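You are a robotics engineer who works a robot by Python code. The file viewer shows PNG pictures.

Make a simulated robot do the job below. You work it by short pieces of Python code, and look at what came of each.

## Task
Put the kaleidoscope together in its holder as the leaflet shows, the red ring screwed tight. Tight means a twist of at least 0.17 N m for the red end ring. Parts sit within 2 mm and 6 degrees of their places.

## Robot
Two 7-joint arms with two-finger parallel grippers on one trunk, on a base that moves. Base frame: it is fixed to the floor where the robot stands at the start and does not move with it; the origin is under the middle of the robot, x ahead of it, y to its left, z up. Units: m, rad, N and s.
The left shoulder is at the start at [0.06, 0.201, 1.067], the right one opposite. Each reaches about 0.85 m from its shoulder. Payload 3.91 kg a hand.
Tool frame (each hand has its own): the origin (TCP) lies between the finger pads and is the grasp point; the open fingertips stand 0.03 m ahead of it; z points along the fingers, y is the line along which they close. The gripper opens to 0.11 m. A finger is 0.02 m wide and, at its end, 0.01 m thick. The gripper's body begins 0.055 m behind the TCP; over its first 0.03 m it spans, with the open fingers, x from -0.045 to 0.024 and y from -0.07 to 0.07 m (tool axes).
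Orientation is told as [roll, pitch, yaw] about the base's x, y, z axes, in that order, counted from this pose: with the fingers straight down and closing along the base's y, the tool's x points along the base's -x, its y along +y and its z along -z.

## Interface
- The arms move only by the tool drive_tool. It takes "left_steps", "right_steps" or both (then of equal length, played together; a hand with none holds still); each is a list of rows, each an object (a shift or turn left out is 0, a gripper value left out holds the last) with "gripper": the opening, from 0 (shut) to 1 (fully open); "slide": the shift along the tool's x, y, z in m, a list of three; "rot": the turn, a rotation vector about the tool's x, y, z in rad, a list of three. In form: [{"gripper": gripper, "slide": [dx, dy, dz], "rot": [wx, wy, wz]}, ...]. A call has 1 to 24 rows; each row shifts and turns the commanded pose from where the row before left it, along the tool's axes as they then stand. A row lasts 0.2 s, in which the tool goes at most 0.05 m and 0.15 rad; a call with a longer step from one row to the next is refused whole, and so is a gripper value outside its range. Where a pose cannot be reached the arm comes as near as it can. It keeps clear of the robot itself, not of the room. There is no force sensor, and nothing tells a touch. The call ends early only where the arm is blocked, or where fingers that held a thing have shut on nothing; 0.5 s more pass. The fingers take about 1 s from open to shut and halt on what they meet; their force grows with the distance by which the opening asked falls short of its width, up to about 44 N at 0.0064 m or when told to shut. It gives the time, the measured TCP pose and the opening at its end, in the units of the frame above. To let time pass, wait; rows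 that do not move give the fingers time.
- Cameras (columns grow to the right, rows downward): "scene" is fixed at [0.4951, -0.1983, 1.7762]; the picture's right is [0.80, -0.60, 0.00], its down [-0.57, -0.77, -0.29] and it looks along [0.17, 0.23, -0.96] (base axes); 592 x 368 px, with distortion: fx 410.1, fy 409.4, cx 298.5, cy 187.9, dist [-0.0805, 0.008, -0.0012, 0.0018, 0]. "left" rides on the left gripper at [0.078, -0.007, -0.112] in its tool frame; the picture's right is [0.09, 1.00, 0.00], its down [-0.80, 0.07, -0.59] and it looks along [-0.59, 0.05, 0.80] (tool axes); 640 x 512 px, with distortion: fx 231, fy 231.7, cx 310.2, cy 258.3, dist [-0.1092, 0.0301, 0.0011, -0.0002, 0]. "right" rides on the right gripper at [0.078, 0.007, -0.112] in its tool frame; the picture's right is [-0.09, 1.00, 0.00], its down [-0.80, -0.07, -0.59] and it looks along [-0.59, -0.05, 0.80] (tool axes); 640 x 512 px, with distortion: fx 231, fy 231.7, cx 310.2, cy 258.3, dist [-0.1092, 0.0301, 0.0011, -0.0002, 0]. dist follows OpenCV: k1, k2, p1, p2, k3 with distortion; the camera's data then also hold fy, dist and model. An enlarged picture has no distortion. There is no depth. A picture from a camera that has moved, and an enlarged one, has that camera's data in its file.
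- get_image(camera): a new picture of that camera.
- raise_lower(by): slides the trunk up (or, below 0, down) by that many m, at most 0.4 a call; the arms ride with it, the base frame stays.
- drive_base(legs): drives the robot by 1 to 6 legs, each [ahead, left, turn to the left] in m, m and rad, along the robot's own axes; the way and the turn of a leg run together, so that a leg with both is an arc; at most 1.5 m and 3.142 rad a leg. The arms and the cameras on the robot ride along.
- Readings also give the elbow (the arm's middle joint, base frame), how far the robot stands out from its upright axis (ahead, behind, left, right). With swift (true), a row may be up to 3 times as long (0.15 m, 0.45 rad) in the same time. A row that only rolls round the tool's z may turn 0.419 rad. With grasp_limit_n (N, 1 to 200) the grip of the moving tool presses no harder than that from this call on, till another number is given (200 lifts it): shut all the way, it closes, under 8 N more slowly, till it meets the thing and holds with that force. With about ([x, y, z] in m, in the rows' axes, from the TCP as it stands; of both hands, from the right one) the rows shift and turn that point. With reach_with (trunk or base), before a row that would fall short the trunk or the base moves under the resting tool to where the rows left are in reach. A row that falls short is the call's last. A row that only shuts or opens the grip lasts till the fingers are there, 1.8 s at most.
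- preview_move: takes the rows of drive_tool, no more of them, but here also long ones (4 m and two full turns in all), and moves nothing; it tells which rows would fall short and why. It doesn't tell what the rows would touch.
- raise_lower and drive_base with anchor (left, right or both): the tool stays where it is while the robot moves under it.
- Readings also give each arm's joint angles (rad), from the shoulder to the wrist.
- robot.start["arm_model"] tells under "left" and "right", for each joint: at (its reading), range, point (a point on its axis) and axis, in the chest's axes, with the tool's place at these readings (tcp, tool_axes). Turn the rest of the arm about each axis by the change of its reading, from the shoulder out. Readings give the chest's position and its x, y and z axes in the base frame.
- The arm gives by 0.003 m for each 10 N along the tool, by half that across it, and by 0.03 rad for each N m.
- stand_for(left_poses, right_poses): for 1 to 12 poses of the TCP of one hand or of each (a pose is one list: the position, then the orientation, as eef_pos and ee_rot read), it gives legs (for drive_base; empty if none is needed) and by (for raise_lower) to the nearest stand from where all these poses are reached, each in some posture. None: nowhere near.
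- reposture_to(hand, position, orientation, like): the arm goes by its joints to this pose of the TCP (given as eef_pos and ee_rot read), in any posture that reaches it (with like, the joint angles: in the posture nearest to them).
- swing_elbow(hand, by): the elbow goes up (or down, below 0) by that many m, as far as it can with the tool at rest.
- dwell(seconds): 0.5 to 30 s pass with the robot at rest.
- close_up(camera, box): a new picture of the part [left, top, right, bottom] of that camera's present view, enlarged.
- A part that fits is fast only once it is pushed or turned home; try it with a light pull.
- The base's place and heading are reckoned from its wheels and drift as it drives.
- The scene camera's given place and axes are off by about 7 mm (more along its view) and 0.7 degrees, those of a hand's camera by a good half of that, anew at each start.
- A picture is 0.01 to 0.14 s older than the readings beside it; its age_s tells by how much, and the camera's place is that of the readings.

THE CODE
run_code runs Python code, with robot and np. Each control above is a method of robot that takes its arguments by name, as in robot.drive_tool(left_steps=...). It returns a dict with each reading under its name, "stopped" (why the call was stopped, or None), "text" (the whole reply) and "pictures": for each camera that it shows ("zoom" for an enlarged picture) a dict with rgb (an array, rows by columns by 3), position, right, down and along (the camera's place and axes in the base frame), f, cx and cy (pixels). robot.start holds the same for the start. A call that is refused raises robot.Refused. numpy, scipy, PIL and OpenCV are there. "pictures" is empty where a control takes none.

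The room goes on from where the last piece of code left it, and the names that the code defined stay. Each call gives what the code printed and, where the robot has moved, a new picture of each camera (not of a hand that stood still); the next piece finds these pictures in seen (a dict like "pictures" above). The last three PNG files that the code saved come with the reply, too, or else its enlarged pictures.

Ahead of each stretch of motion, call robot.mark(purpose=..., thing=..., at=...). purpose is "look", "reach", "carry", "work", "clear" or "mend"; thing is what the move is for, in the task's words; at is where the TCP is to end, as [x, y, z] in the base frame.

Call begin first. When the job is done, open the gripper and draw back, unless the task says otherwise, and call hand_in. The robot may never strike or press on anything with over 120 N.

Request:
begin()

```text
The code runs in /workdir/runs/start0.
t: 0.0
left_eef_pos: [0.427, 0.1301, 1.1224]
left_ee_rot: [0.0, 0.0, -0.001]
left_gripper_width: 0.1099
left_joint angles: [-0.422, 0.305, -0.021, 1.595, -0.321, 1.391, 0.483]
left_elbow: [0.1506, 0.2737, 1.3841]
right_eef_pos: [0.3989, -0.1979, 1.1248]
right_ee_rot: [-0.001, 0.001, -0.003]
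right_gripper_width: 0.1102
right_joint angles: [-0.094, 0.154, 0.201, 1.707, -0.37, 1.401, 0.379]
right_elbow: [0.1121, -0.3132, 1.3813]
trunk travel left (down, up): [-0.511, 0.079]
robot x, y, heading: [0.0003, -0.0026, -0.002]
stands out: [0.477, 0.287, 0.344, 0.383]
chest position: [0.0016, -0.0002, 1.0674]
chest axes: [[1.0, 0.0, -0.0015], [0.0, 1.0, 0.0002], [0.0015, -0.0002, 1.0]]
at 0 s; pictures: scene, right, left
```

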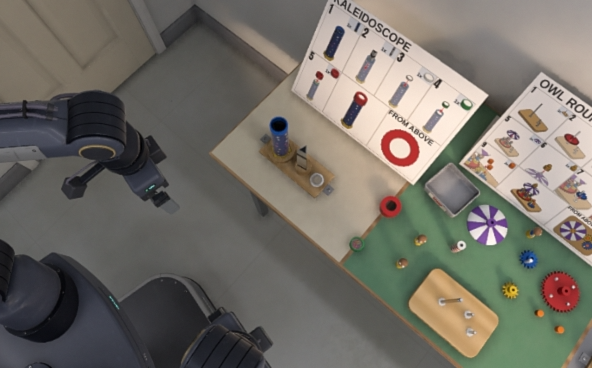

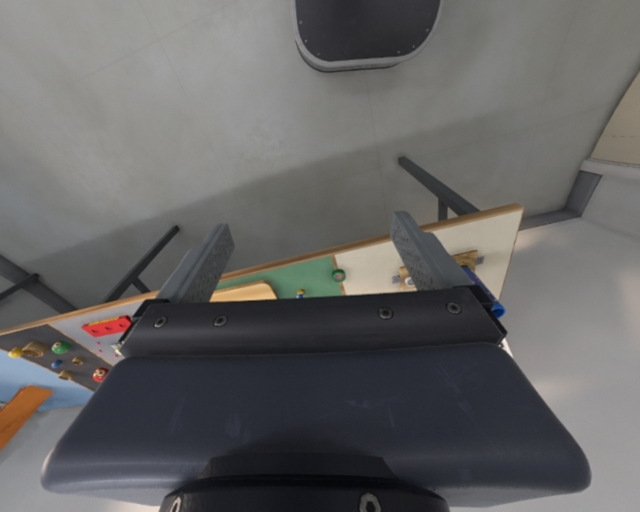

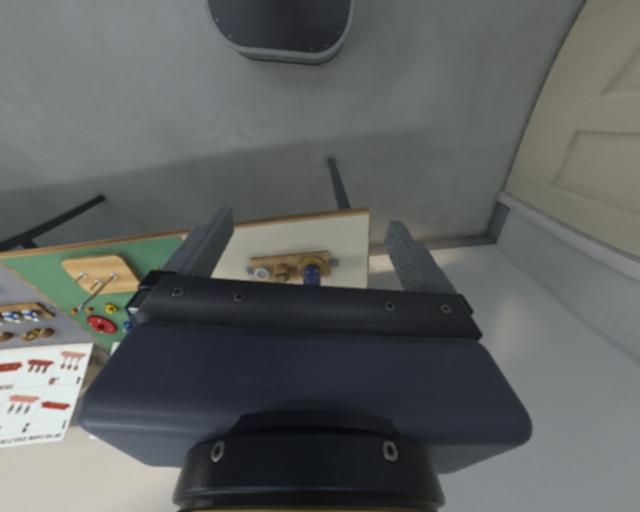

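```python
from PIL import Image
import json
def save(p,name,scale=1):
    im=Image.fromarray(p['rgb'])
    if scale!=1: im=im.resize((int(im.width*scale),int(im.height*scale)),Image.LANCZOS)
    im.save(name)
r=robot.close_up(camera='scene',box=[285,0,495,190])
z=r['pictures']['zoom']; print(r['text']); print({k:v for k,v in z.items() if k!='rgb'}, z['rgb'].shape)
save(z,'a.png')
r=robot.close_up(camera='scene',box=[245,105,350,210]); save(r['pictures']['zoom'],'b.png')
r=robot.close_up(camera='scene',box=[335,180,435,280]); save(r['pictures']['zoom'],'c.png')
print(robot.start.keys())
print(robot.start['arm_model'])
```

```text
1.90 times; it has an f, cx and cy of its own
{'position': array([ 0.4951, -0.1983,  1.7762]), 'right': array([ 0.8013, -0.5982,  0.    ]), 'down': array([-0.5722, -0.7664, -0.292 ]), 'along': array([ 0.1747,  0.234 , -0.9564]), 'f': 778.0, 'cx': 116.6, 'cy': 368.9, 'age_s': 0.028} (373, 592, 3)
dict_keys(['stopped', 'text', 't', 'left_eef_pos', 'left_ee_rot', 'left_gripper_width', 'left_joint angles', 'left_elbow', 'right_eef_pos', 'right_ee_rot', 'right_gripper_width', 'right_joint angles', 'right_elbow', 'trunk travel left (down, up)', 'robot x, y, heading', 'stands out', 'chest position', 'chest axes', 'pictures', 'arm_model'])
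{'left': {'at': [-0.4215, 0.30456, -0.02025, 1.59575, -0.32044, 1.39155, 0.48346], 'range': [[-2.25147, 2.25147], [-1.46608, 2.05949], [-2.56563, 2.56563], [0.03491, 2.6529], [-2.86234, 2.86234], [-2.00713, 2.00713], [-3.00197, 3.00197]], 'point': [[0.0586, 0.1464, -0.1509], [0.0584, 0.2016, 0.0003], [0.086, 0.2231, 0.0954], [0.1504, 0.2733, 0.3175], [0.2375, 0.2276, 0.2999], [0.4224, 0.1306, 0.2625], [0.4226, 0.1306, 0.1925]], 'axis': [[-0.0014, 0.3431, 0.9393], [0.4096, 0.8571, -0.3124], [-0.2723, -0.212, -0.9386], [0.3919, 0.8664, -0.3094], [-0.8717, 0.4573, 0.1762], [0.4647, 0.8855, 0.0008], [-0.0022, 0.0003, 1.0]], 'slides': [False, False, False, False, False, False, False], 'tcp': [0.4228, 0.1305, 0.0575], 'tool_axes': [[-1.0, -0.0002, -0.0022], [-0.0002, 1.0, -0.0003], [0.0022, -0.0003, -1.0]]}, 'right': {'at': [-0.09442, 0.15376, 0.20019, 1.70623, -0.37053, 1.40167, 0.37926], 'range': [[-2.25147, 2.25147], [-1.46608, 2.05949], [-2.56563, 2.56563], [0.03491, 2.6529], [-2.86234, 2.86234], [-2.00713, 2.00713], [-3.00197, 3.00197]], 'point': [[0.0586, -0.1461, -0.1508], [0.0584, -0.2012, 0.0003], [0.0737, -0.2342, 0.095], [0.1095, -0.3111, 0.3159], [0.201, -0.2748, 0.2993], [0.3954, -0.1975, 0.264], [0.3956, -0.1975, 0.194]], 'axis': [[0.0014, 0.3427, -0.9394], [-0.0947, 0.9353, 0.3411], [0.1512, -0.3251, 0.9335], [-0.2885, 0.8887, 0.3562], [0.9164, 0.3641, -0.1662], [-0.3694, 0.9293, -0.0009], [0.0022, -0.0001, -1.0]], 'slides': [False, False, False, False, False, False, False], 'tcp': [0.3959, -0.1975, 0.059], 'tool_axes': [[-1.0, 0.001, -0.0022], [0.001, 1.0, -0.0001], [0.0022, -0.0001, -1.0]]}}
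at 0 s; pictures: a.png, b.png, c.png
```

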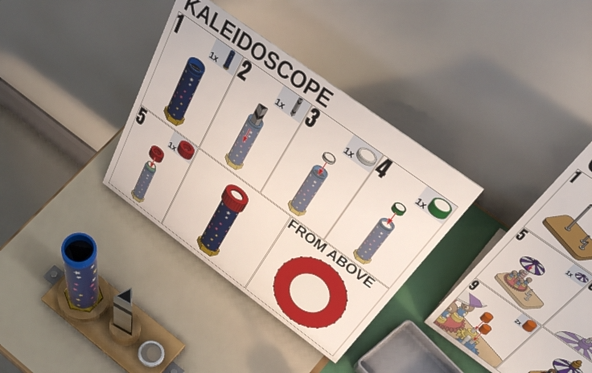

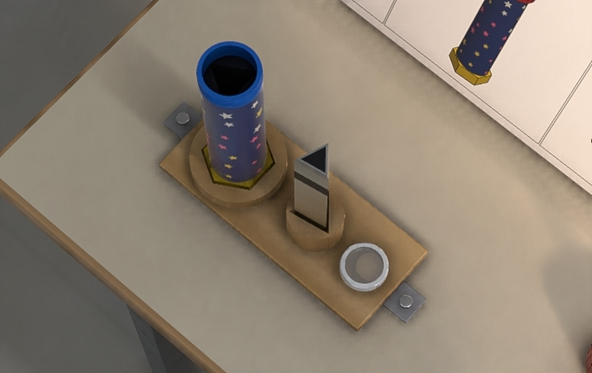

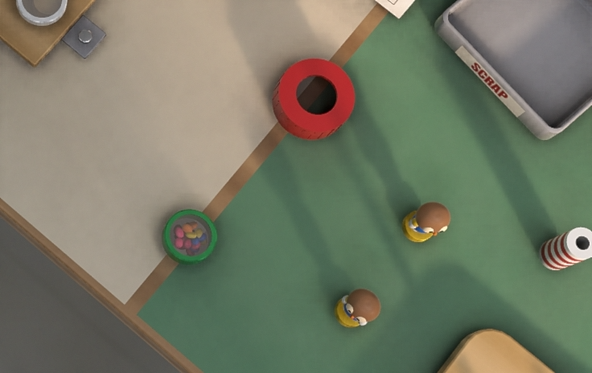

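```python
def zoom(cam,box,name,scale=1):
    r=robot.close_up(camera=cam,box=box); z=r['pictures']['zoom']; save(z,name,scale); return z
z=zoom('scene',[315,10,405,90],'a.png',2)
z=zoom('scene',[380,55,480,140],'b.png',2)
z=zoom('scene',[295,55,385,135],'c.png',2)
```

```text
at 0 s; pictures: a.png, b.png, c.png
```

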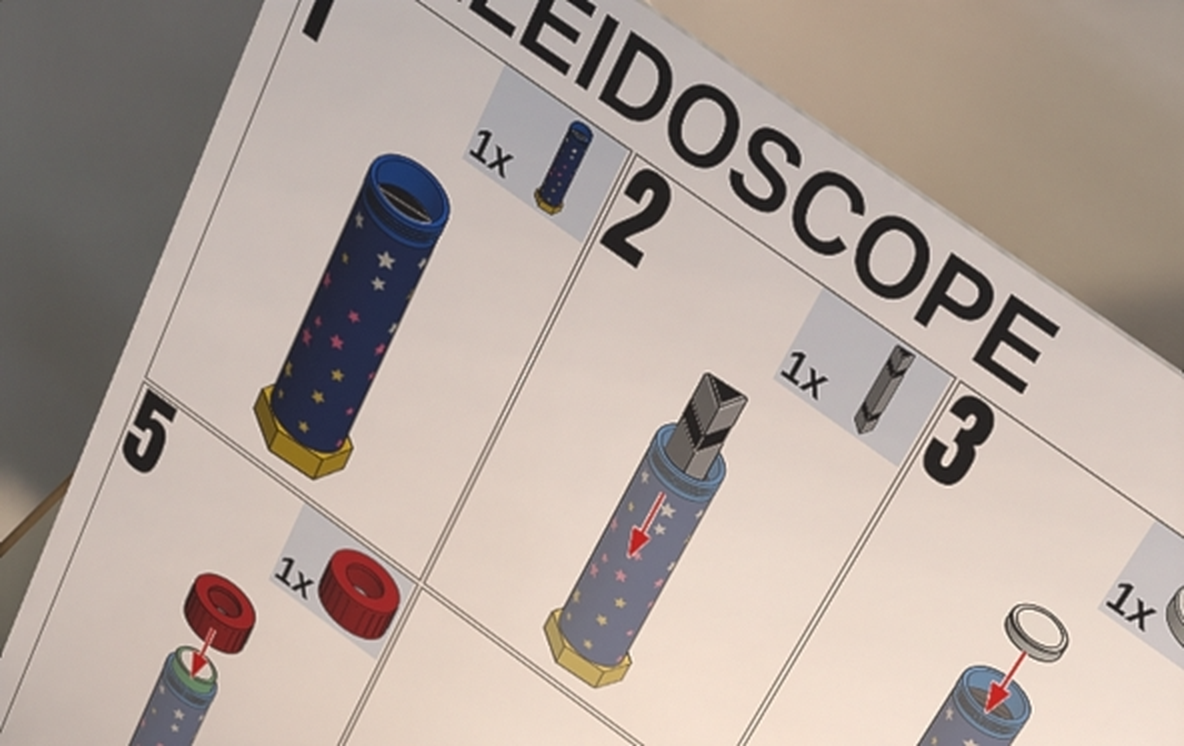

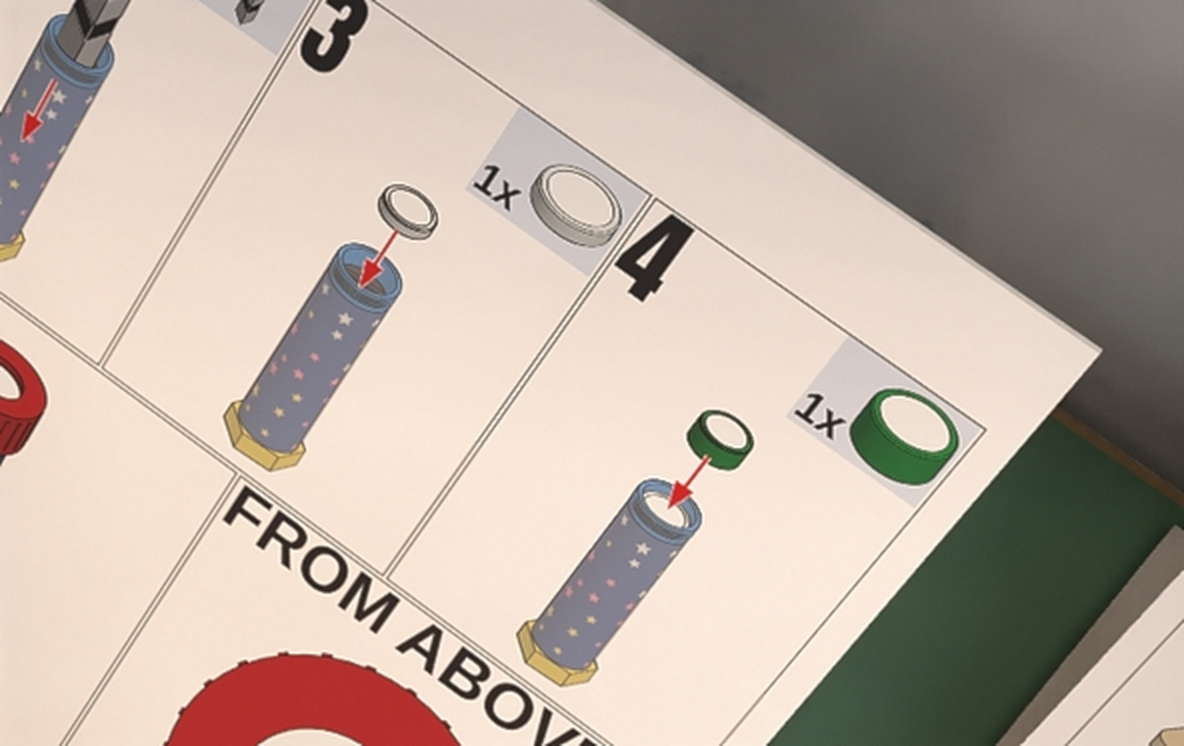

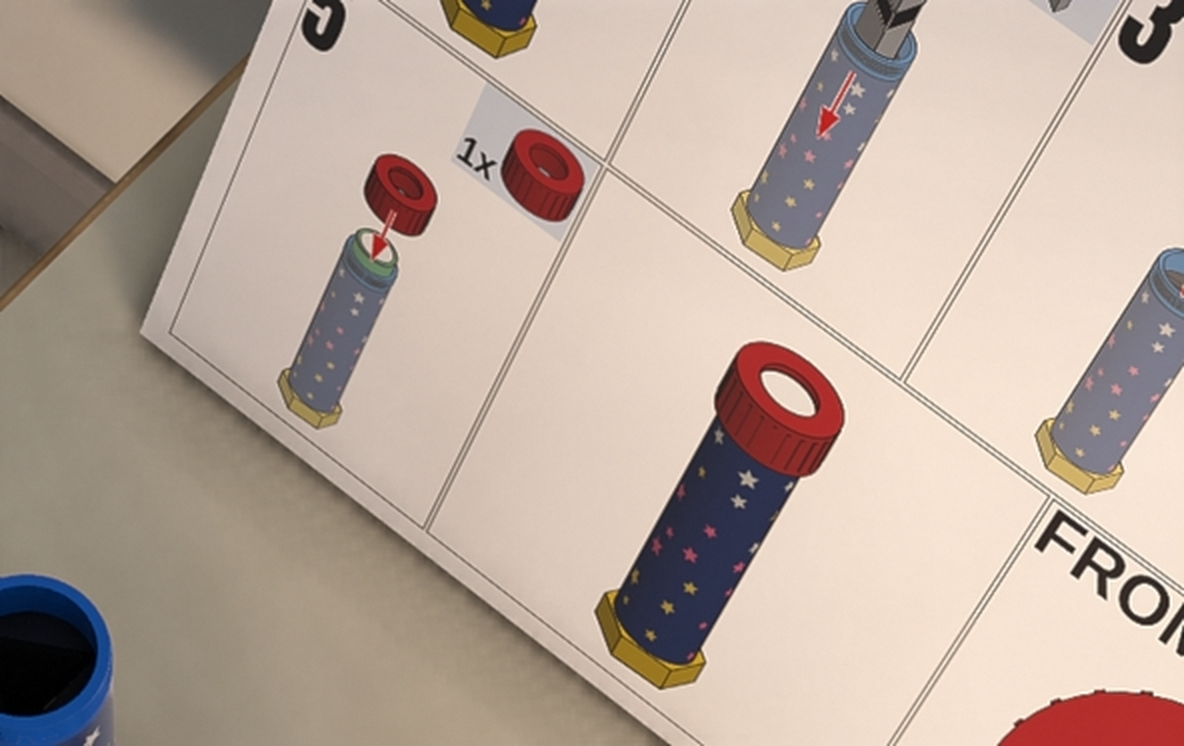

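```python
Z={}
Z['tube']=zoom('scene',[255,110,310,170],'a.png',2)
Z['prism']=zoom('scene',[280,140,335,200],'b.png',2)
Z['left']=zoom('left',[235,235,355,300],'c.png',2)
for k in Z: print(k,{a:b for a,b in Z[k].items() if a!='rgb'})
```

```text
tube {'position': array([ 0.4951, -0.1983,  1.7762]), 'right': array([ 0.8013, -0.5982,  0.    ]), 'down': array([-0.5722, -0.7664, -0.292 ]), 'along': array([ 0.1747,  0.234 , -0.9564]), 'f': 2535.5, 'cx': 395.4, 'cy': 484.2, 'age_s': 0.028}
prism {'position': array([ 0.4951, -0.1983,  1.7762]), 'right': array([ 0.8013, -0.5982,  0.    ]), 'down': array([-0.5722, -0.7664, -0.292 ]), 'along': array([ 0.1747,  0.234 , -0.9564]), 'f': 2542.8, 'cx': 239.9, 'cy': 297.9, 'age_s': 0.028}
left {'position': array([0.3482, 0.1226, 1.2338]), 'right': array([-8.740e-02,  9.962e-01,  4.000e-04]), 'down': array([0.8017, 0.0701, 0.5937]), 'along': array([ 0.5914,  0.0522, -0.8047]), 'f': 1216.9, 'cx': 402.1, 'cy': 206.9, 'age_s': 0.027}
at 0 s; pictures: a.png, b.png, c.png
```

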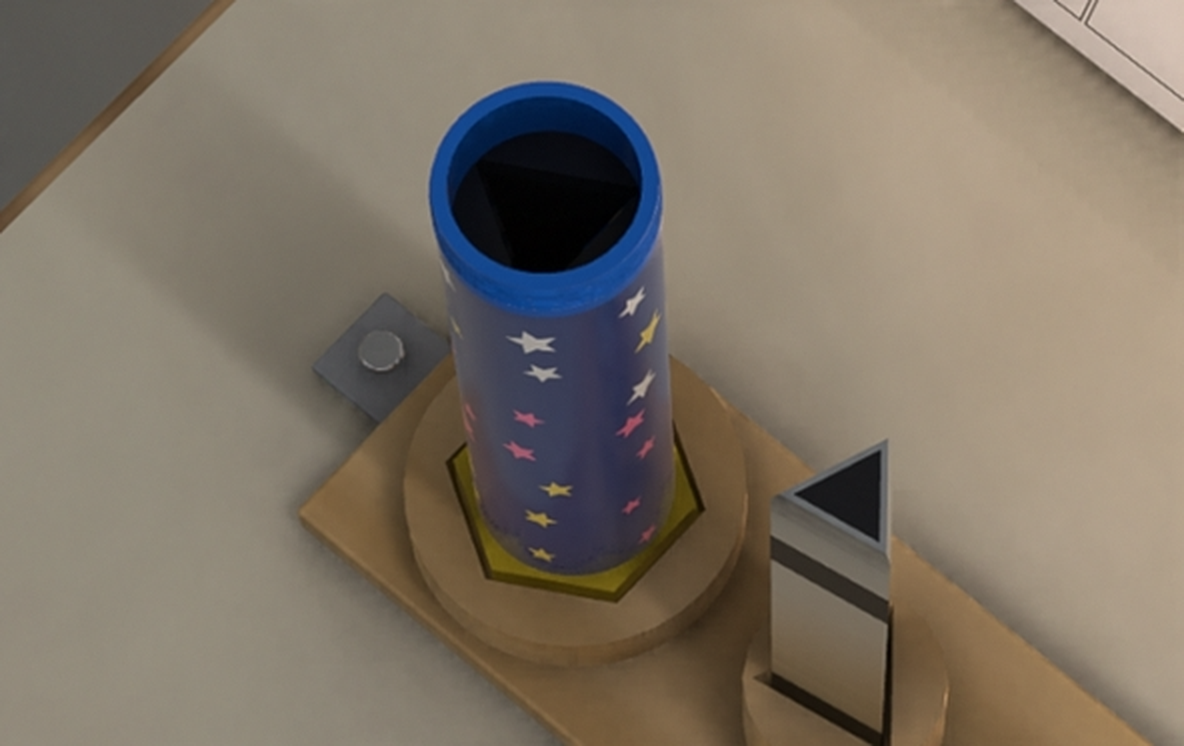

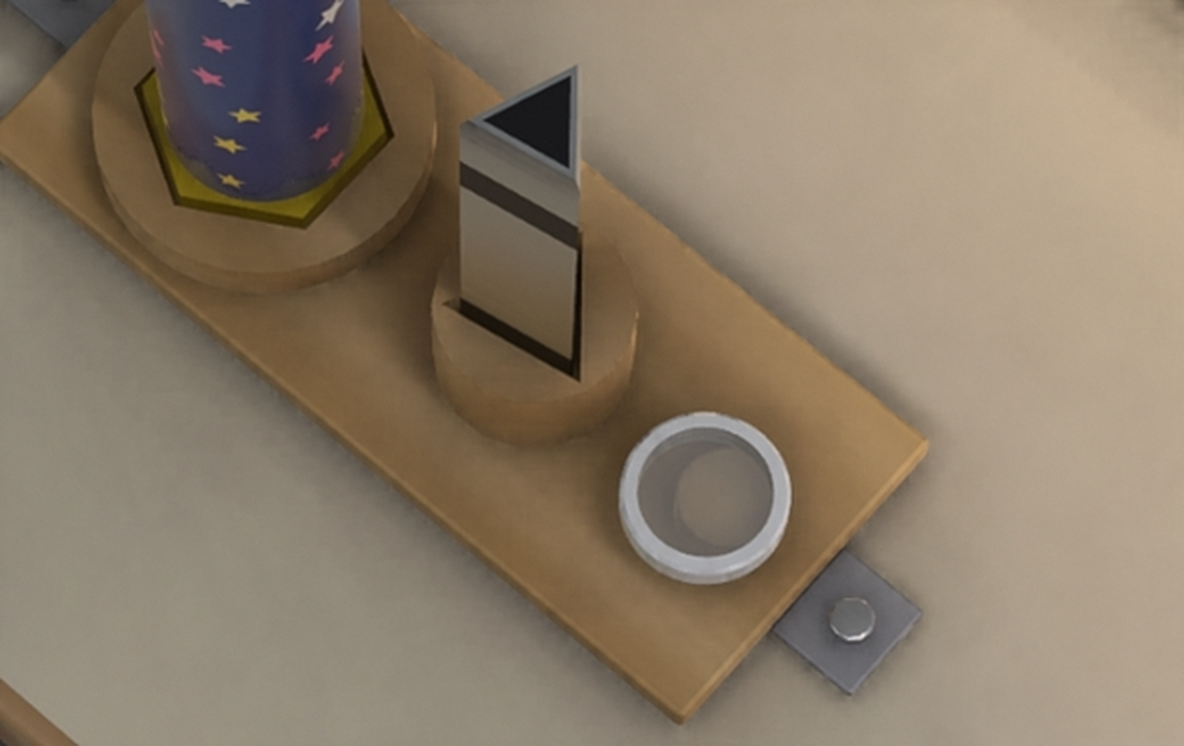

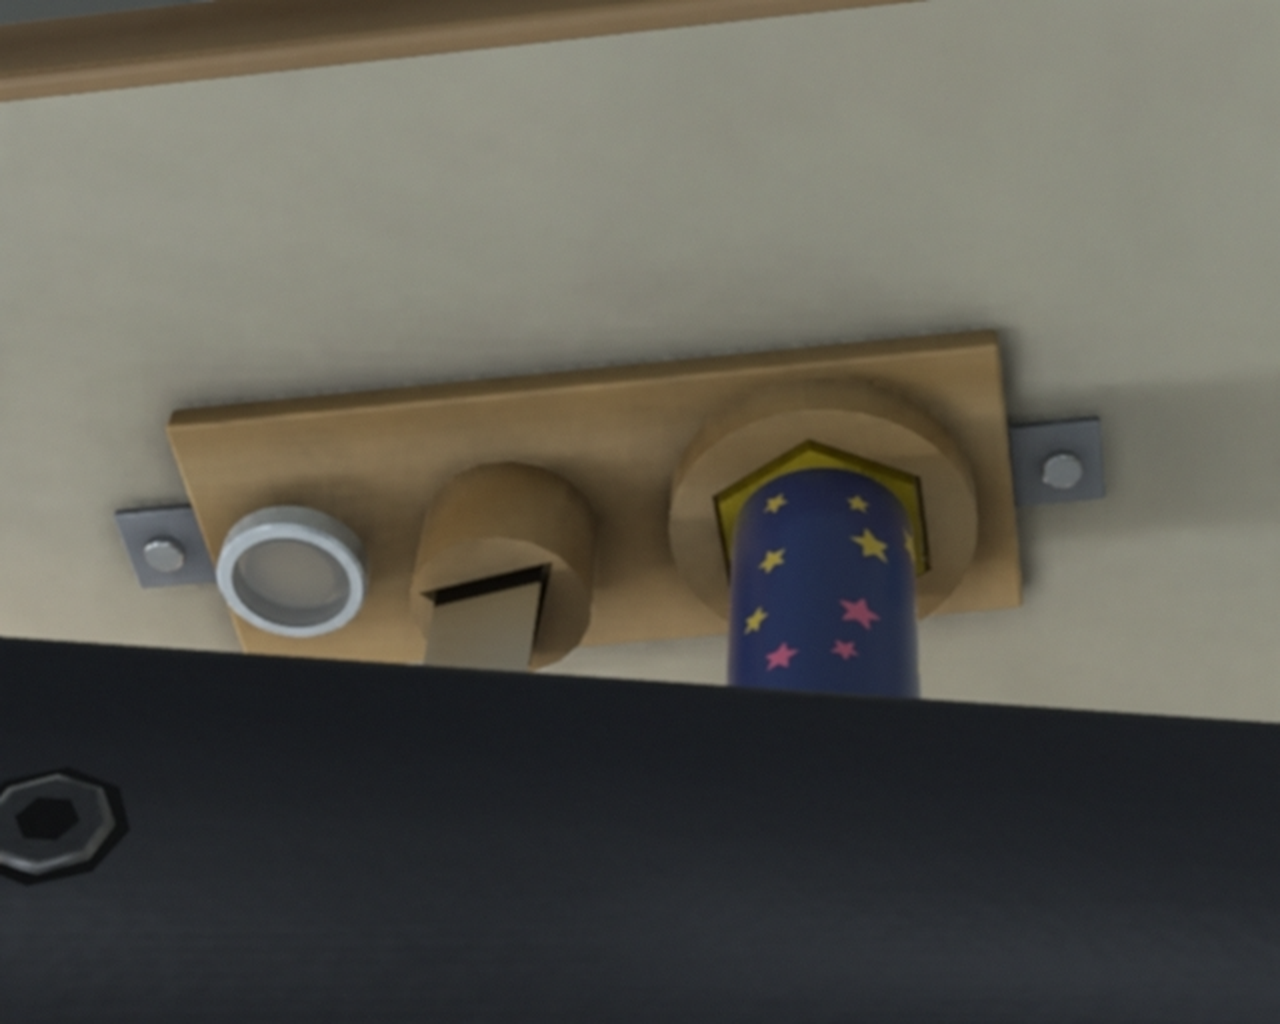

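```python
import cv2
from scipy.spatial.transform import Rotation as Rot
from scipy.optimize import least_squares
np.set_printoptions(precision=4,suppress=True,linewidth=150)
def ray(p,u,v,s=1):
    # u,v in pixels of picture scaled by s
    u=(u+0.5)/s-0.5; v=(v+0.5)/s-0.5
    if 'dist' in p and p['dist'] is not None:
        K=np.array([[p['f'],0,p['cx']],[0,p.get('fy',p['f']),p['cy']],[0,0,1]])
        x,y=cv2.undistortPoints(np.array([[[u,v]]],float),K,np.array(p['dist'],float))[0,0]
    else:
        x=(u-p['cx'])/p['f']; y=(v-p['cy'])/p['f']
    d=np.array(p['along'])+x*np.array(p['right'])+y*np.array(p['down'])
    return np.array(p['position']),d/np.linalg.norm(d)
def tri(*rays):
    A=np.zeros((3,3));b=np.zeros(3)
    for o,d in rays:
        M=np.eye(3)-np.outer(d,d);A+=M;b+=M@o
    X=np.linalg.solve(A,b)
    return X,[float(np.linalg.norm(np.cross(X-o,d))) for o,d in rays]
def onz(p,u,v,z,s=1):
    o,d=ray(p,u,v,s); return o+d*(z-o[2])/d[2]
def proj(p,X,s=1):
    X=np.atleast_2d(X)-np.array(p['position'])
    c=np.stack([X@np.array(p['right']),X@np.array(p['down']),X@np.array(p['along'])],1)
    if 'dist' in p and p['dist'] is not None:
        K=np.array([[p['f'],0,p['cx']],[0,p.get('fy',p['f']),p['cy']],[0,0,1]])
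        uv=cv2.projectPoints(c,np.zeros(3),np.zeros(3),K,np.array(p['dist'],float))[0][:,0]
    else:
        uv=np.stack([p['cx']+p['f']*c[:,0]/c[:,2],p['cy']+p['f']*c[:,1]/c[:,2]],1)
    return (uv+0.5)*s-0.5
print('screwA',tri(ray(Z['left'],163,555,2),ray(Z['prism'],852,618,2)))
print('screwB',tri(ray(Z['left'],1062,470,2),ray(Z['tube'],381,350,2)))
print('cornerA near',tri(ray(Z['left'],168,426,2),ray(Z['prism'],680,714,2)))
print('cornerB near',tri(ray(Z['left'],999,345,2),ray(Z['tube'],301,514,2)))
print('disc top',tri(ray(Z['left'],291,579,2),ray(Z['prism'],706,492,2)))
print('hex v',tri(ray(Z['left'],810,441,2),ray(Z['tube'],487,578,2)))
print('hex v',tri(ray(Z['left'],714,497,2),ray(Z['tube'],618,601,2)))
print('hex v',tri(ray(Z['left'],920,478,2),ray(Z['tube'],447,462,2)))
print('socket',tri(ray(Z['left'],421,594,2),ray(Z['prism'],580,381,2)))
print('socket',tri(ray(Z['left'],551,564,2),ray(Z['prism'],443,304,2)))
print({k:v for k,v in robot.start['pictures']['right'].items() if k!='rgb'})
Z['right']=zoom('right',[300,240,400,300],'a.png',2)
Z['cell']=zoom('scene',[335,225,380,265],'b.png',2)
Z['ring']=zoom('scene',[368,186,413,226],'c.png',2)
```

```text
screwA (array([ 0.7374, -0.0013,  0.7777]), [0.0024606581235234156, 0.0024606581235235704])
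screwB (array([0.6905, 0.2111, 0.7805]), [0.0028255411833120357, 0.002825541183311937])
cornerA near (array([0.6963, 0.0031, 0.7796]), [0.0024196813625821873, 0.002419681362582279])
cornerB near (array([0.6555, 0.191 , 0.7809]), [0.003476746826991814, 0.0034767468269919373])
disc top (array([0.7251, 0.0335, 0.7977]), [0.002336752040339268, 0.00233675204033925])
hex v (array([0.6759, 0.1503, 0.795 ]), [0.0030592761954029396, 0.0030592761954028086])
hex v (array([0.6949, 0.13  , 0.7939]), [0.002829177020401859, 0.0028291770204019883])
hex v (array([0.6842, 0.1762, 0.7954]), [0.002966014848915588, 0.0029660148489155562])
socket (array([0.7164, 0.065 , 0.8096]), [0.002738419380080453, 0.002738419380080388])
socket (array([0.7038, 0.0944, 0.8109]), [0.0027479138676098037, 0.0027479138676096914])
{'position': array([ 0.3213, -0.191 ,  1.2358]), 'right': array([ 0.0887,  0.996 , -0.001 ]), 'down': array([ 0.8021, -0.0709,  0.5931]), 'along': array([ 0.5906, -0.0534, -0.8052]), 'f': 231.0, 'cx': 310.2, 'cy': 258.3, 'fy': 231.7, 'dist': array([-0.1092,  0.0301,  0.0011, -0.0002,  0.    ]), 'model': 'radial', 'age_s': 0.041}
at 0 s; pictures: a.png, b.png, c.png
```

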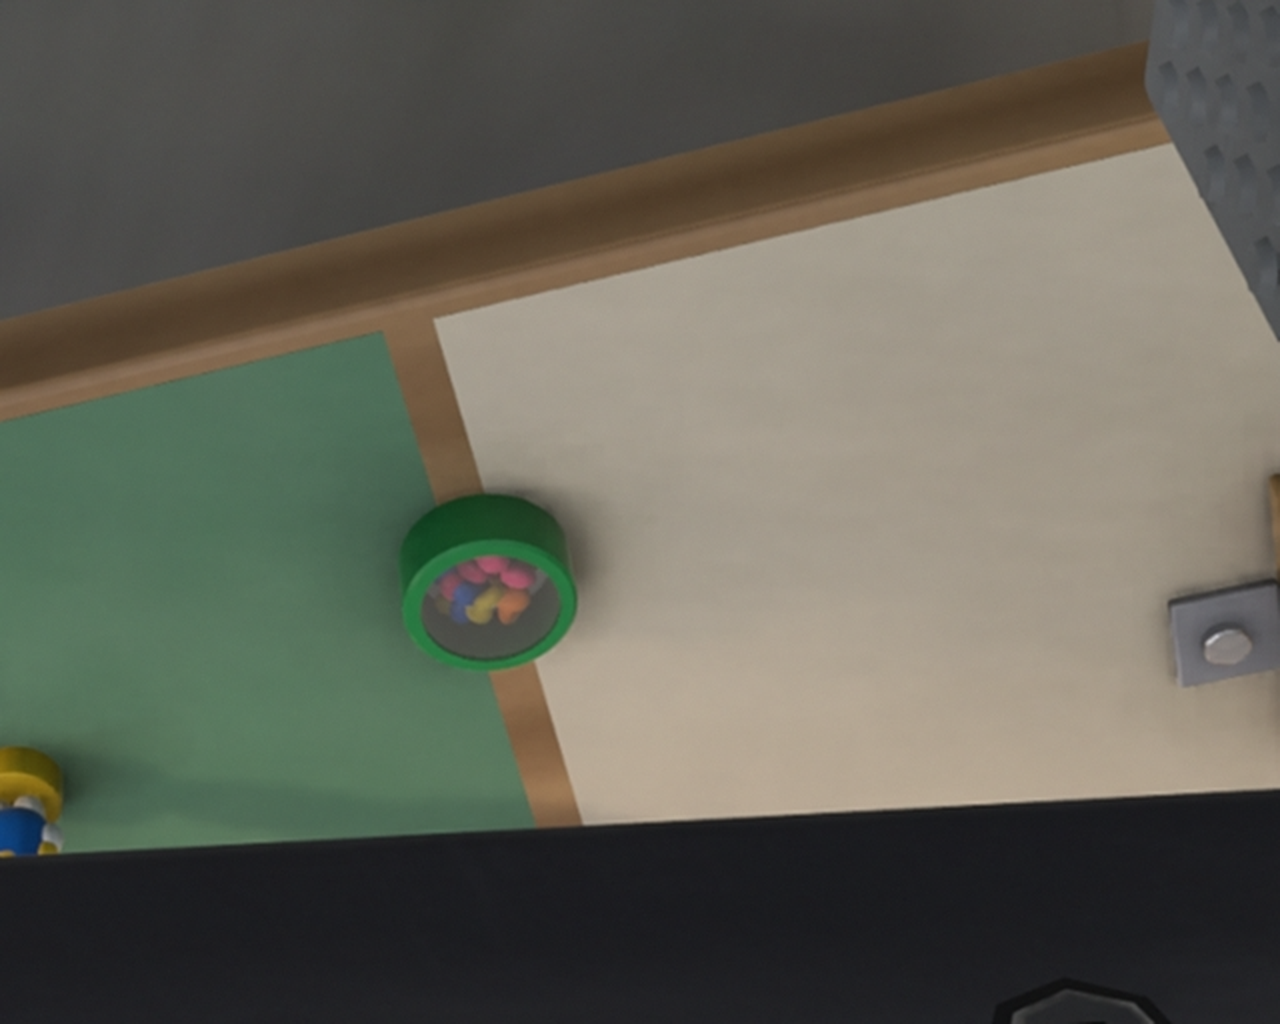

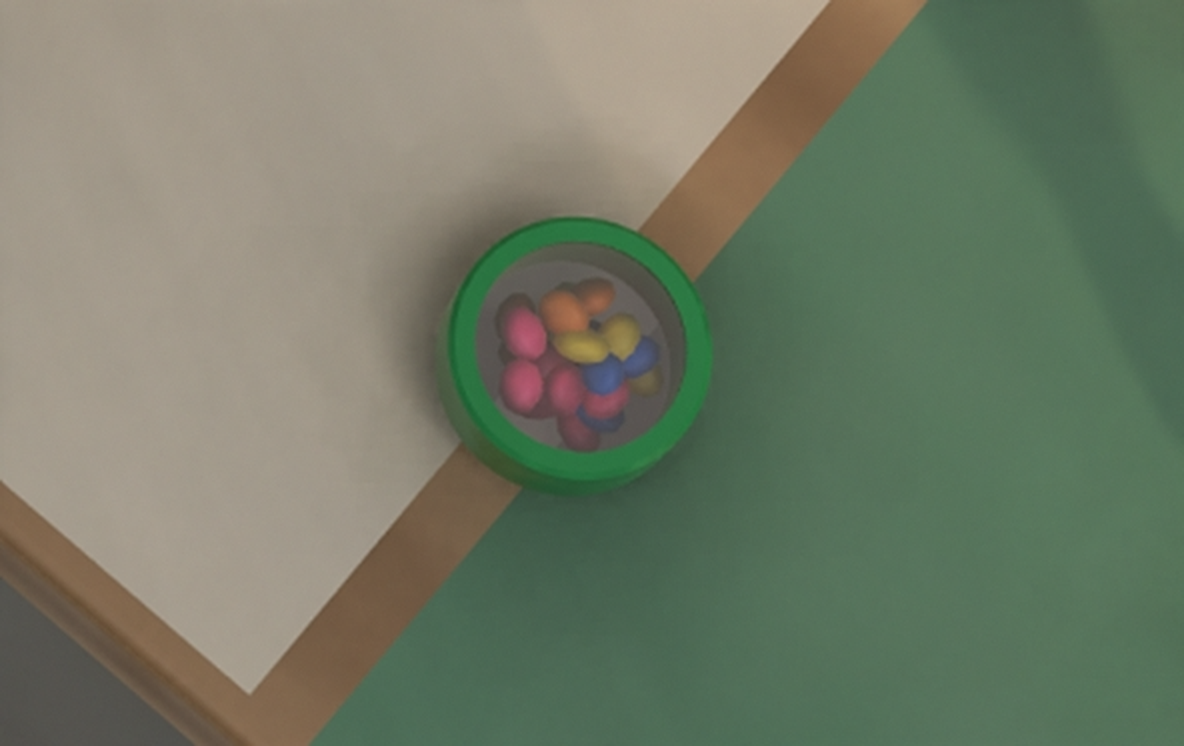

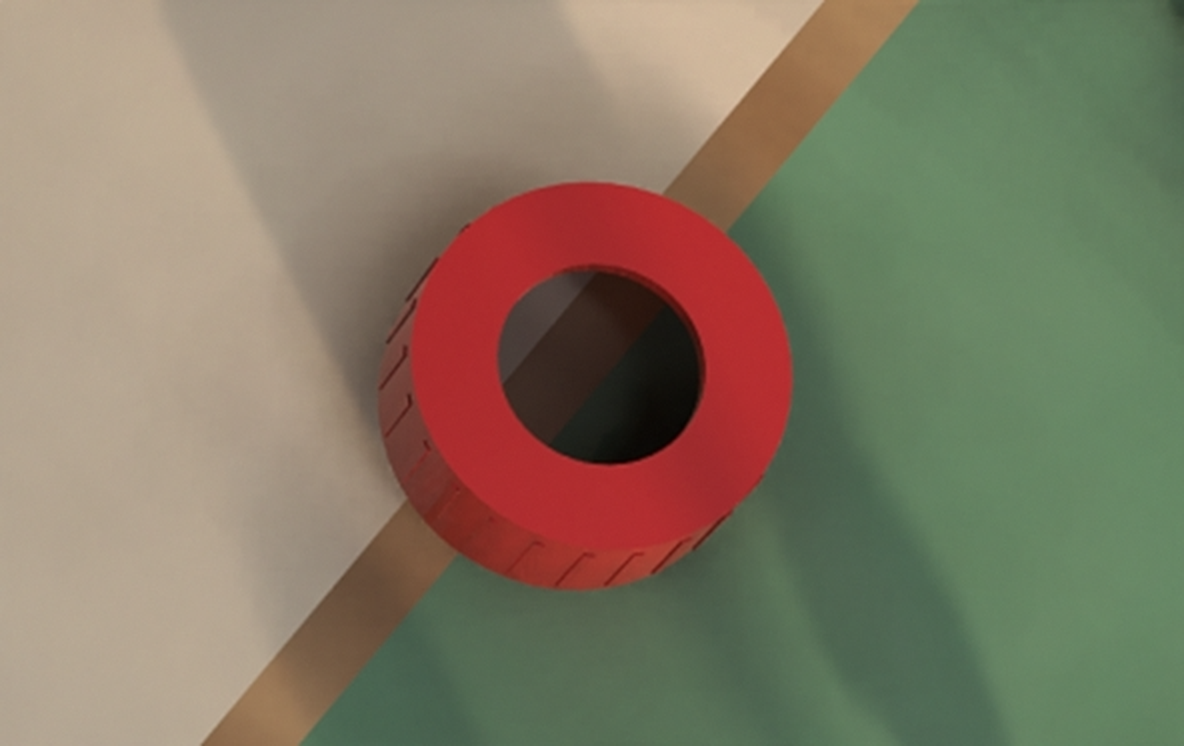

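```python
print('screwA 3',tri(ray(Z['left'],163,555,2),ray(Z['prism'],852,618,2),ray(Z['right'],1228,647,2)))
print('screwA LR',tri(ray(Z['left'],163,555,2),ray(Z['right'],1228,647,2)))
print('screwA SR',tri(ray(Z['prism'],852,618,2),ray(Z['right'],1228,647,2)))
print('cell top',tri(ray(Z['cell'],580,348,2),ray(Z['right'],491,605,2)))
print('mat corner',tri(ray(Z['cell'],249,694,2),ray(Z['right'],434,319,2)))
Z['right2']=zoom('right',[430,240,530,330],'a.png',2)
z=zoom('scene',[262,108,298,140],'b.png',2);Z['bore']=z
im=z['rgb'].astype(float); im=np.clip((im/255)**0.6*2.2,0,1)*255
Image.fromarray(im.astype(np.uint8)).resize((1184,746),Image.LANCZOS).save('b.png')
print({a:b for a,b in z.items() if a!='rgb'})
```

```text
screwA 3 (array([ 0.7363, -0.0016,  0.786 ]), [0.004773382004636993, 0.004016720105452539, 0.00561016119378151])
screwA LR (array([0.7417, 0.0003, 0.7819]), [0.00451117089646473, 0.004511170896464706])
screwA SR (array([ 0.73  , -0.0074,  0.801 ]), [0.0005088861665019951, 0.0005088861665019906])
cell top (array([ 0.7   , -0.155 ,  0.8075]), [0.0007865237339708245, 0.000786523733970815])
mat corner (array([ 0.6407, -0.1635,  0.7934]), [0.0009170376614239076, 0.0009170376614239131])
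{'position': array([ 0.4951, -0.1983,  1.7762]), 'right': array([ 0.8013, -0.5982,  0.    ]), 'down': array([-0.5722, -0.7664, -0.292 ]), 'along': array([ 0.1747,  0.234 , -0.9564]), 'f': 4742.0, 'cx': 510.7, 'cy': 927.9, 'age_s': 0.028}
at 0 s; pictures: a.png, b.png
```

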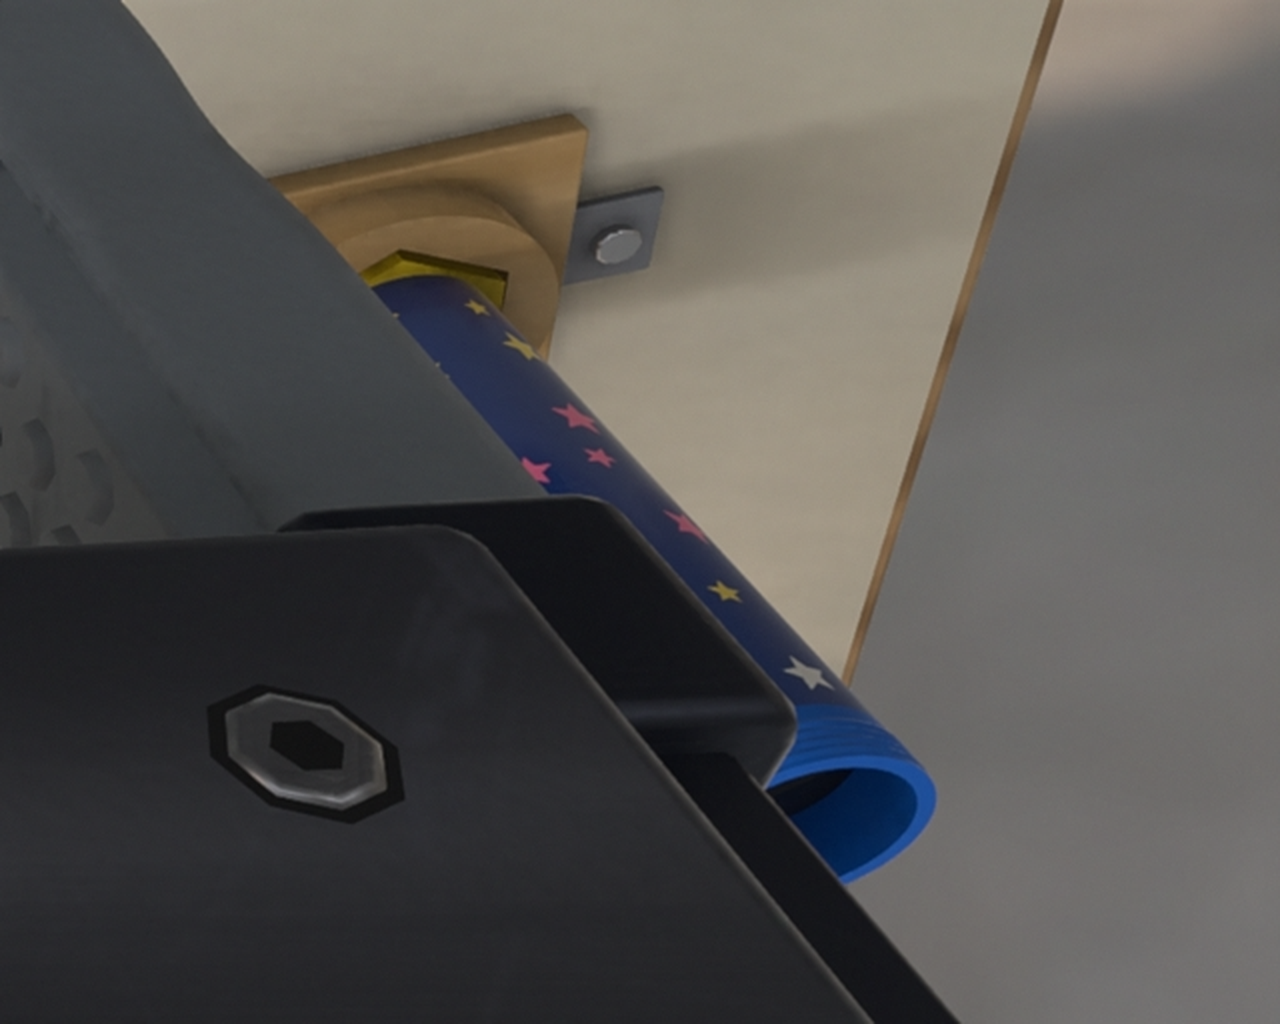

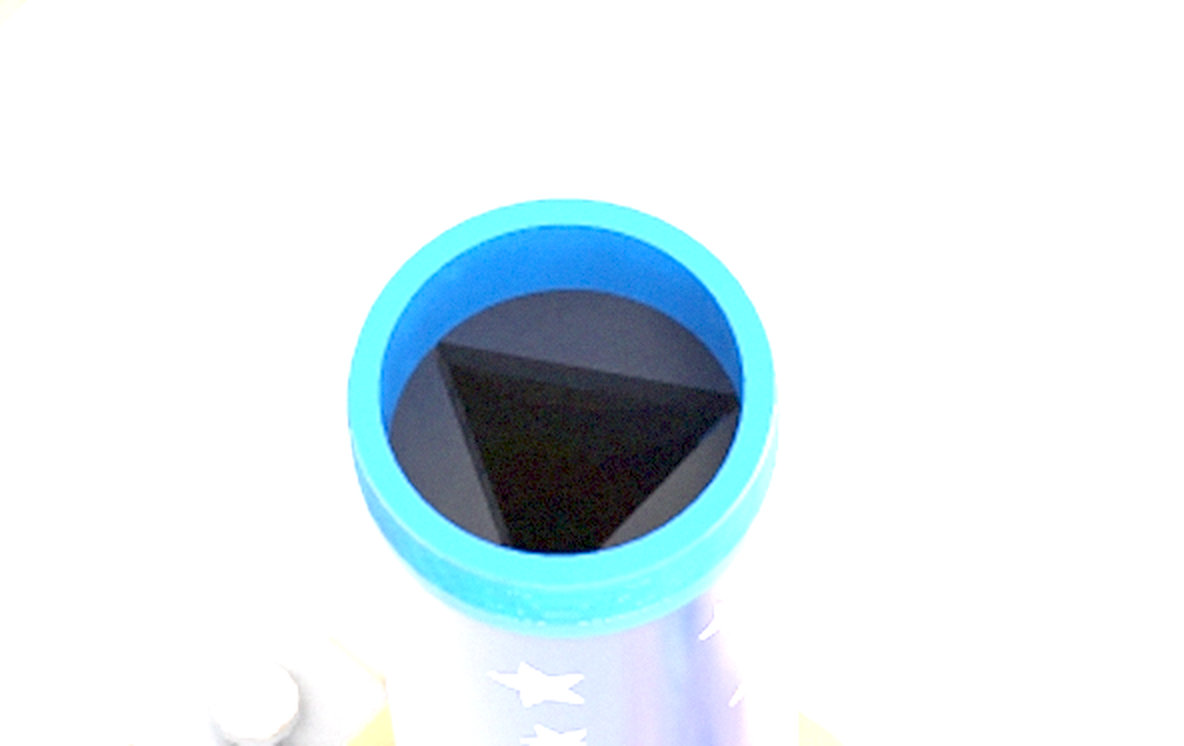

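```python
print('screwB',tri(ray(Z['left'],1062,470,2),ray(Z['tube'],381,350,2),ray(Z['right2'],618,246,2)))
# use scene camera with z_table ~0.775
hexv=[onz(Z['tube'],u,v,0.795,2) for u,v in [(447,462),(487,578),(618,601),(704,510)]]
hexv=np.array(hexv);c=(hexv[0]+hexv[3])/2;print('hex centre',c,[ (np.linalg.norm(h-c),np.degrees(np.arctan2(*(h-c)[[1,0]]))) for h in hexv])
def above(p,u,v,xy,s=2):
    X,e=tri(ray(p,u,v,s),(np.array([xy[0],xy[1],0]),np.array([0,0,1.])));return X,e
T,e=above(Z['bore'],561,390,c);print('tube top',T,e)
for (a,b) in [((348,392),(775,392)),((380,392),(744,392))]:
    print(np.linalg.norm(onz(Z['bore'],*a,T[2],2)-onz(Z['bore'],*b,T[2],2)))
A=onz(Z['bore'],562,225,T[2],2);F,e=above(Z['bore'],568,289,A);print('floor',F,T[2]-F[2])
tv=[onz(Z['bore'],u,v,F[2],2) for u,v in [(437,341),(742,397)]];print(tv,np.linalg.norm(tv[0]-tv[1]),np.degrees(np.arctan2(*(tv[0]-tv[1])[[1,0]])))
sv=np.array([onz(Z['prism'],u,v,0.810,2) for u,v in [(580,381),(443,304)]]);m=sv.mean(0);d=sv[1]-sv[0];n=np.array([d[1],-d[0],0]);pc=m+n/np.sqrt(12);print('socket c',pc,np.linalg.norm(d))
P,e=above(Z['prism'],539.3,122.3,pc);print('prism top',P,e)
pv=np.array([onz(Z['prism'],u,v,P[2],2) for u,v in [(461,122),(578,64),(579,181)]]);cc=pv.mean(0)
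print([ (np.linalg.norm(h-cc),np.degrees(np.arctan2(*(h-cc)[[1,0]]))) for h in pv])
print('disc d',np.linalg.norm(onz(Z['prism'],620,492,0.798,2)-onz(Z['prism'],792,492,0.798,2)))
print('cell',onz(Z['cell'],580,348,0.79,2),np.linalg.norm(onz(Z['cell'],448,348,0.79,2)-onz(Z['cell'],714,348,0.79,2)))
print('ring',onz(Z['ring'],603,366,0.80,2),np.linalg.norm(onz(Z['ring'],413,366,0.8,2)-onz(Z['ring'],794,366,0.8,2)))
S0=robot.start['pictures']['scene']
for n,(u,v,zz) in dict(tablecorner=(209,153,.775),edge=(455,366,.775),leafL=(291,91,.775),leafR=(413,185,.775),leg=(264,213,0),basefront=(205,290,0.25)).items(): print(n,onz(S0,u,v,zz))
L0=robot.start['pictures']['left'];R0=robot.start['pictures']['right']
print('leg',onz(L0,331,159,0),onz(R0,402,159,0),onz(R0,177,228,0),'base',onz(L0,285,62,0.0),onz(L0,285,58,0.25))
print(robot.stand_for(left_poses=[[0.70,0.157,1.09,0,0,0.5],[0.725,0.033,0.82,0,0,0],[0.70,-0.155,0.81,0,0,0],[0.84,-0.13,0.81,0,0,0]]))
print(robot.stand_for(right_poses=[[0.70,0.157,1.09,0,0,0.5],[0.725,0.033,0.82,0,0,0],[0.70,-0.155,0.81,0,0,0],[0.84,-0.13,0.81,0,0,0]]))
```

```text
screwB (array([0.6884, 0.2081, 0.7916]), [0.005227291182326456, 0.004188915453230606, 0.005244072391699478])
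hex centre [0.7012 0.153  0.795 ] [(np.float64(0.02737642755346409), np.float64(131.91196516848018)), (np.float64(0.02733495276359616), np.float64(-168.0436848534808)), (np.float64(0.027215233740092167), np.float64(-107.09673384578628)), (np.float64(0.027376427553464016), np.float64(-48.088034831520005))]
tube top [0.7013 0.1529 0.9376] [0.00014177340316563056, 0.00014177340316584545]
0.04143136369808301
0.03531853954590687
floor [0.7119 0.1671 0.9237] 0.013865645817643268
[array([0.6982, 0.1703, 0.9237]), array([0.7187, 0.1474, 0.9237])] 0.03079145452911111 131.8866415126676
socket c [0.7172 0.0808 0.81  ] 0.032156151163325604
prism top [0.7172 0.0809 0.9071] [8.493391476280525e-05, 8.493391476279686e-05]
[(np.float64(0.014407110613048639), np.float64(143.1058744356859)), (np.float64(0.013607632624601629), np.float64(21.42388181394747)), (np.float64(0.013667604934007076), np.float64(-94.80709689217396))]
disc d 0.03480855268465774
cell [ 0.7038 -0.155   0.79  ] 0.03481343695498708
ring [ 0.8289 -0.1328  0.8   ] 0.05063686358667996
tablecorner [0.5465 0.2649 0.775 ]
edge [ 0.7091 -0.5145  0.775 ]
leafL [0.829  0.2838 0.775 ]
leafR [ 0.9184 -0.1232  0.775 ]
leg [0.6264 0.2344 0.    ]
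basefront [0.2662 0.0664 0.25  ]
leg [0.617  0.2538 0.    ] [0.6329 0.2588 0.    ] [ 0.919  -1.0843  0.    ] base [0.2275 0.0045 0.    ] [0.2407 0.028  0.25  ]
{'stopped': None, 'text': 'legs: [[0.3, -0.15, 0.0]]\nby: 0.0', 'legs': [[0.3, -0.15, 0.0]], 'by': 0.0, 'pictures': {}}
{'stopped': None, 'text': 'legs: [[0.3, 0.15, 0.0]]\nby: 0.0', 'legs': [[0.3, 0.15, 0.0]], 'by': 0.0, 'pictures': {}}
at 0 s; pictures: scene
```

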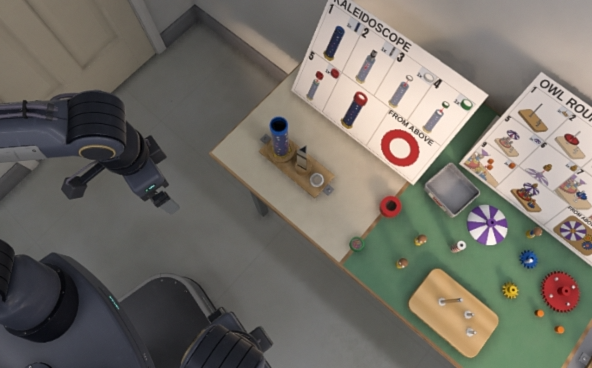

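```python
robot.mark(purpose='reach',thing='mirror prism',at=[0.677,0.130,1.122])
r=robot.drive_base(legs=[[0.25,0,0]])
print(r['text'])
last=r
for k,p in r['pictures'].items(): print(k,{a:b for a,b in p.items() if a!='rgb'})
```

```text
t: 2.2
left_eef_pos: [0.6758, 0.126, 1.1217]
left_ee_rot: [0.001, 0.004, -0.007]
left_gripper_width: 0.1099
left_joint angles: [-0.422, 0.307, -0.021, 1.593, -0.319, 1.393, 0.483]
left_elbow: [0.4023, 0.2692, 1.3817]
right_eef_pos: [0.6486, -0.2007, 1.1238]
right_ee_rot: [0.0, 0.001, -0.005]
right_gripper_width: 0.1102
right_joint angles: [-0.094, 0.155, 0.201, 1.705, -0.37, 1.403, 0.379]
right_elbow: [0.3613, -0.3086, 1.382]
trunk travel left (down, up): [-0.511, 0.079]
robot x, y, heading: [0.2494, 0.0021, -0.011]
stands out: [0.478, 0.287, 0.343, 0.383]
chest position: [0.2497, -0.0016, 1.0676]
chest axes: [[1.0, -0.0046, -0.0019], [0.0046, 1.0, 0.0002], [0.0019, -0.0002, 1.0]]
at 2 s; pictures: scene, right, left
```

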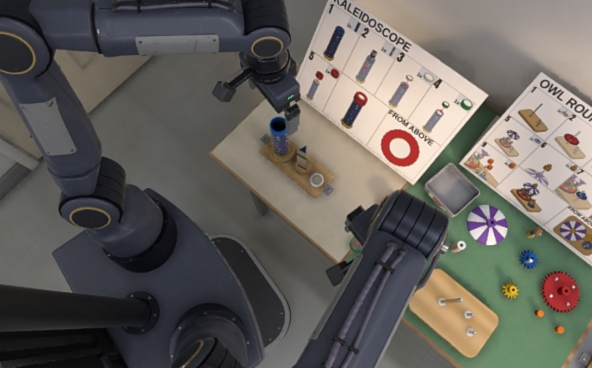

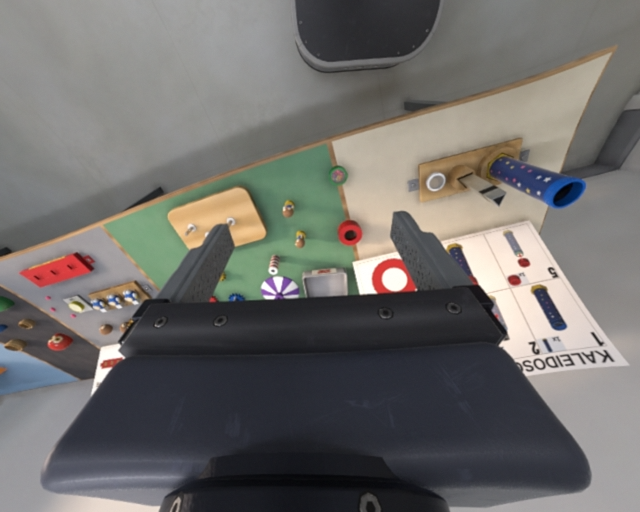

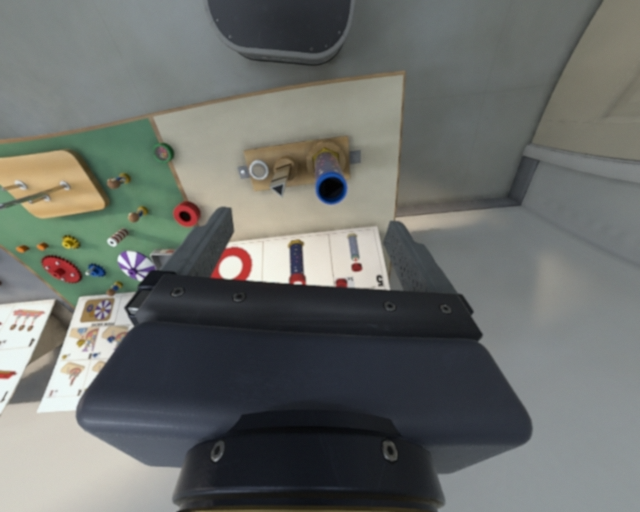

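```python
ST={0:robot.start,1:last}
Z['L1']=zoom('left',[235,115,365,219],'a.png',2)
Z['R1a']=zoom('right',[400,125,510,213],'b.png',2)
Z['R1b']=zoom('right',[475,125,595,221],'c.png',2)
for k in ['L1','R1a','R1b']: print(k,{a:b for a,b in Z[k].items() if a!='rgb'})
FULL={0:robot.start['pictures'],1:dict(seen)}
r=robot.get_image(camera='left');print(r['text']);print(r.keys())
```

```text
L1 {'position': array([0.6002, 0.1224, 1.2346]), 'right': array([-0.0828,  0.9966, -0.0001]), 'down': array([0.8034, 0.0669, 0.5918]), 'along': array([ 0.5897,  0.0489, -0.8061]), 'f': 1060.2, 'cx': 369.7, 'cy': 692.3, 'age_s': 0.023}
R1a {'position': array([ 0.5697, -0.192 ,  1.2364]), 'right': array([0.0929, 0.9957, 0.0001]), 'down': array([ 0.8026, -0.075 ,  0.5918]), 'along': array([ 0.5893, -0.0549, -0.806 ]), 'f': 1148.7, 'cx': -456.4, 'cy': 736.0, 'age_s': 0.037}
R1b {'position': array([ 0.5697, -0.192 ,  1.2364]), 'right': array([0.0929, 0.9957, 0.0001]), 'down': array([ 0.8026, -0.075 ,  0.5918]), 'along': array([ 0.5893, -0.0549, -0.806 ]), 'f': 1041.0, 'cx': -786.4, 'cy': 678.5, 'age_s': 0.037}
taken
dict_keys(['stopped', 'text', 'taken', 'pictures'])
at 2 s; pictures: a.png, b.png, c.png
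```

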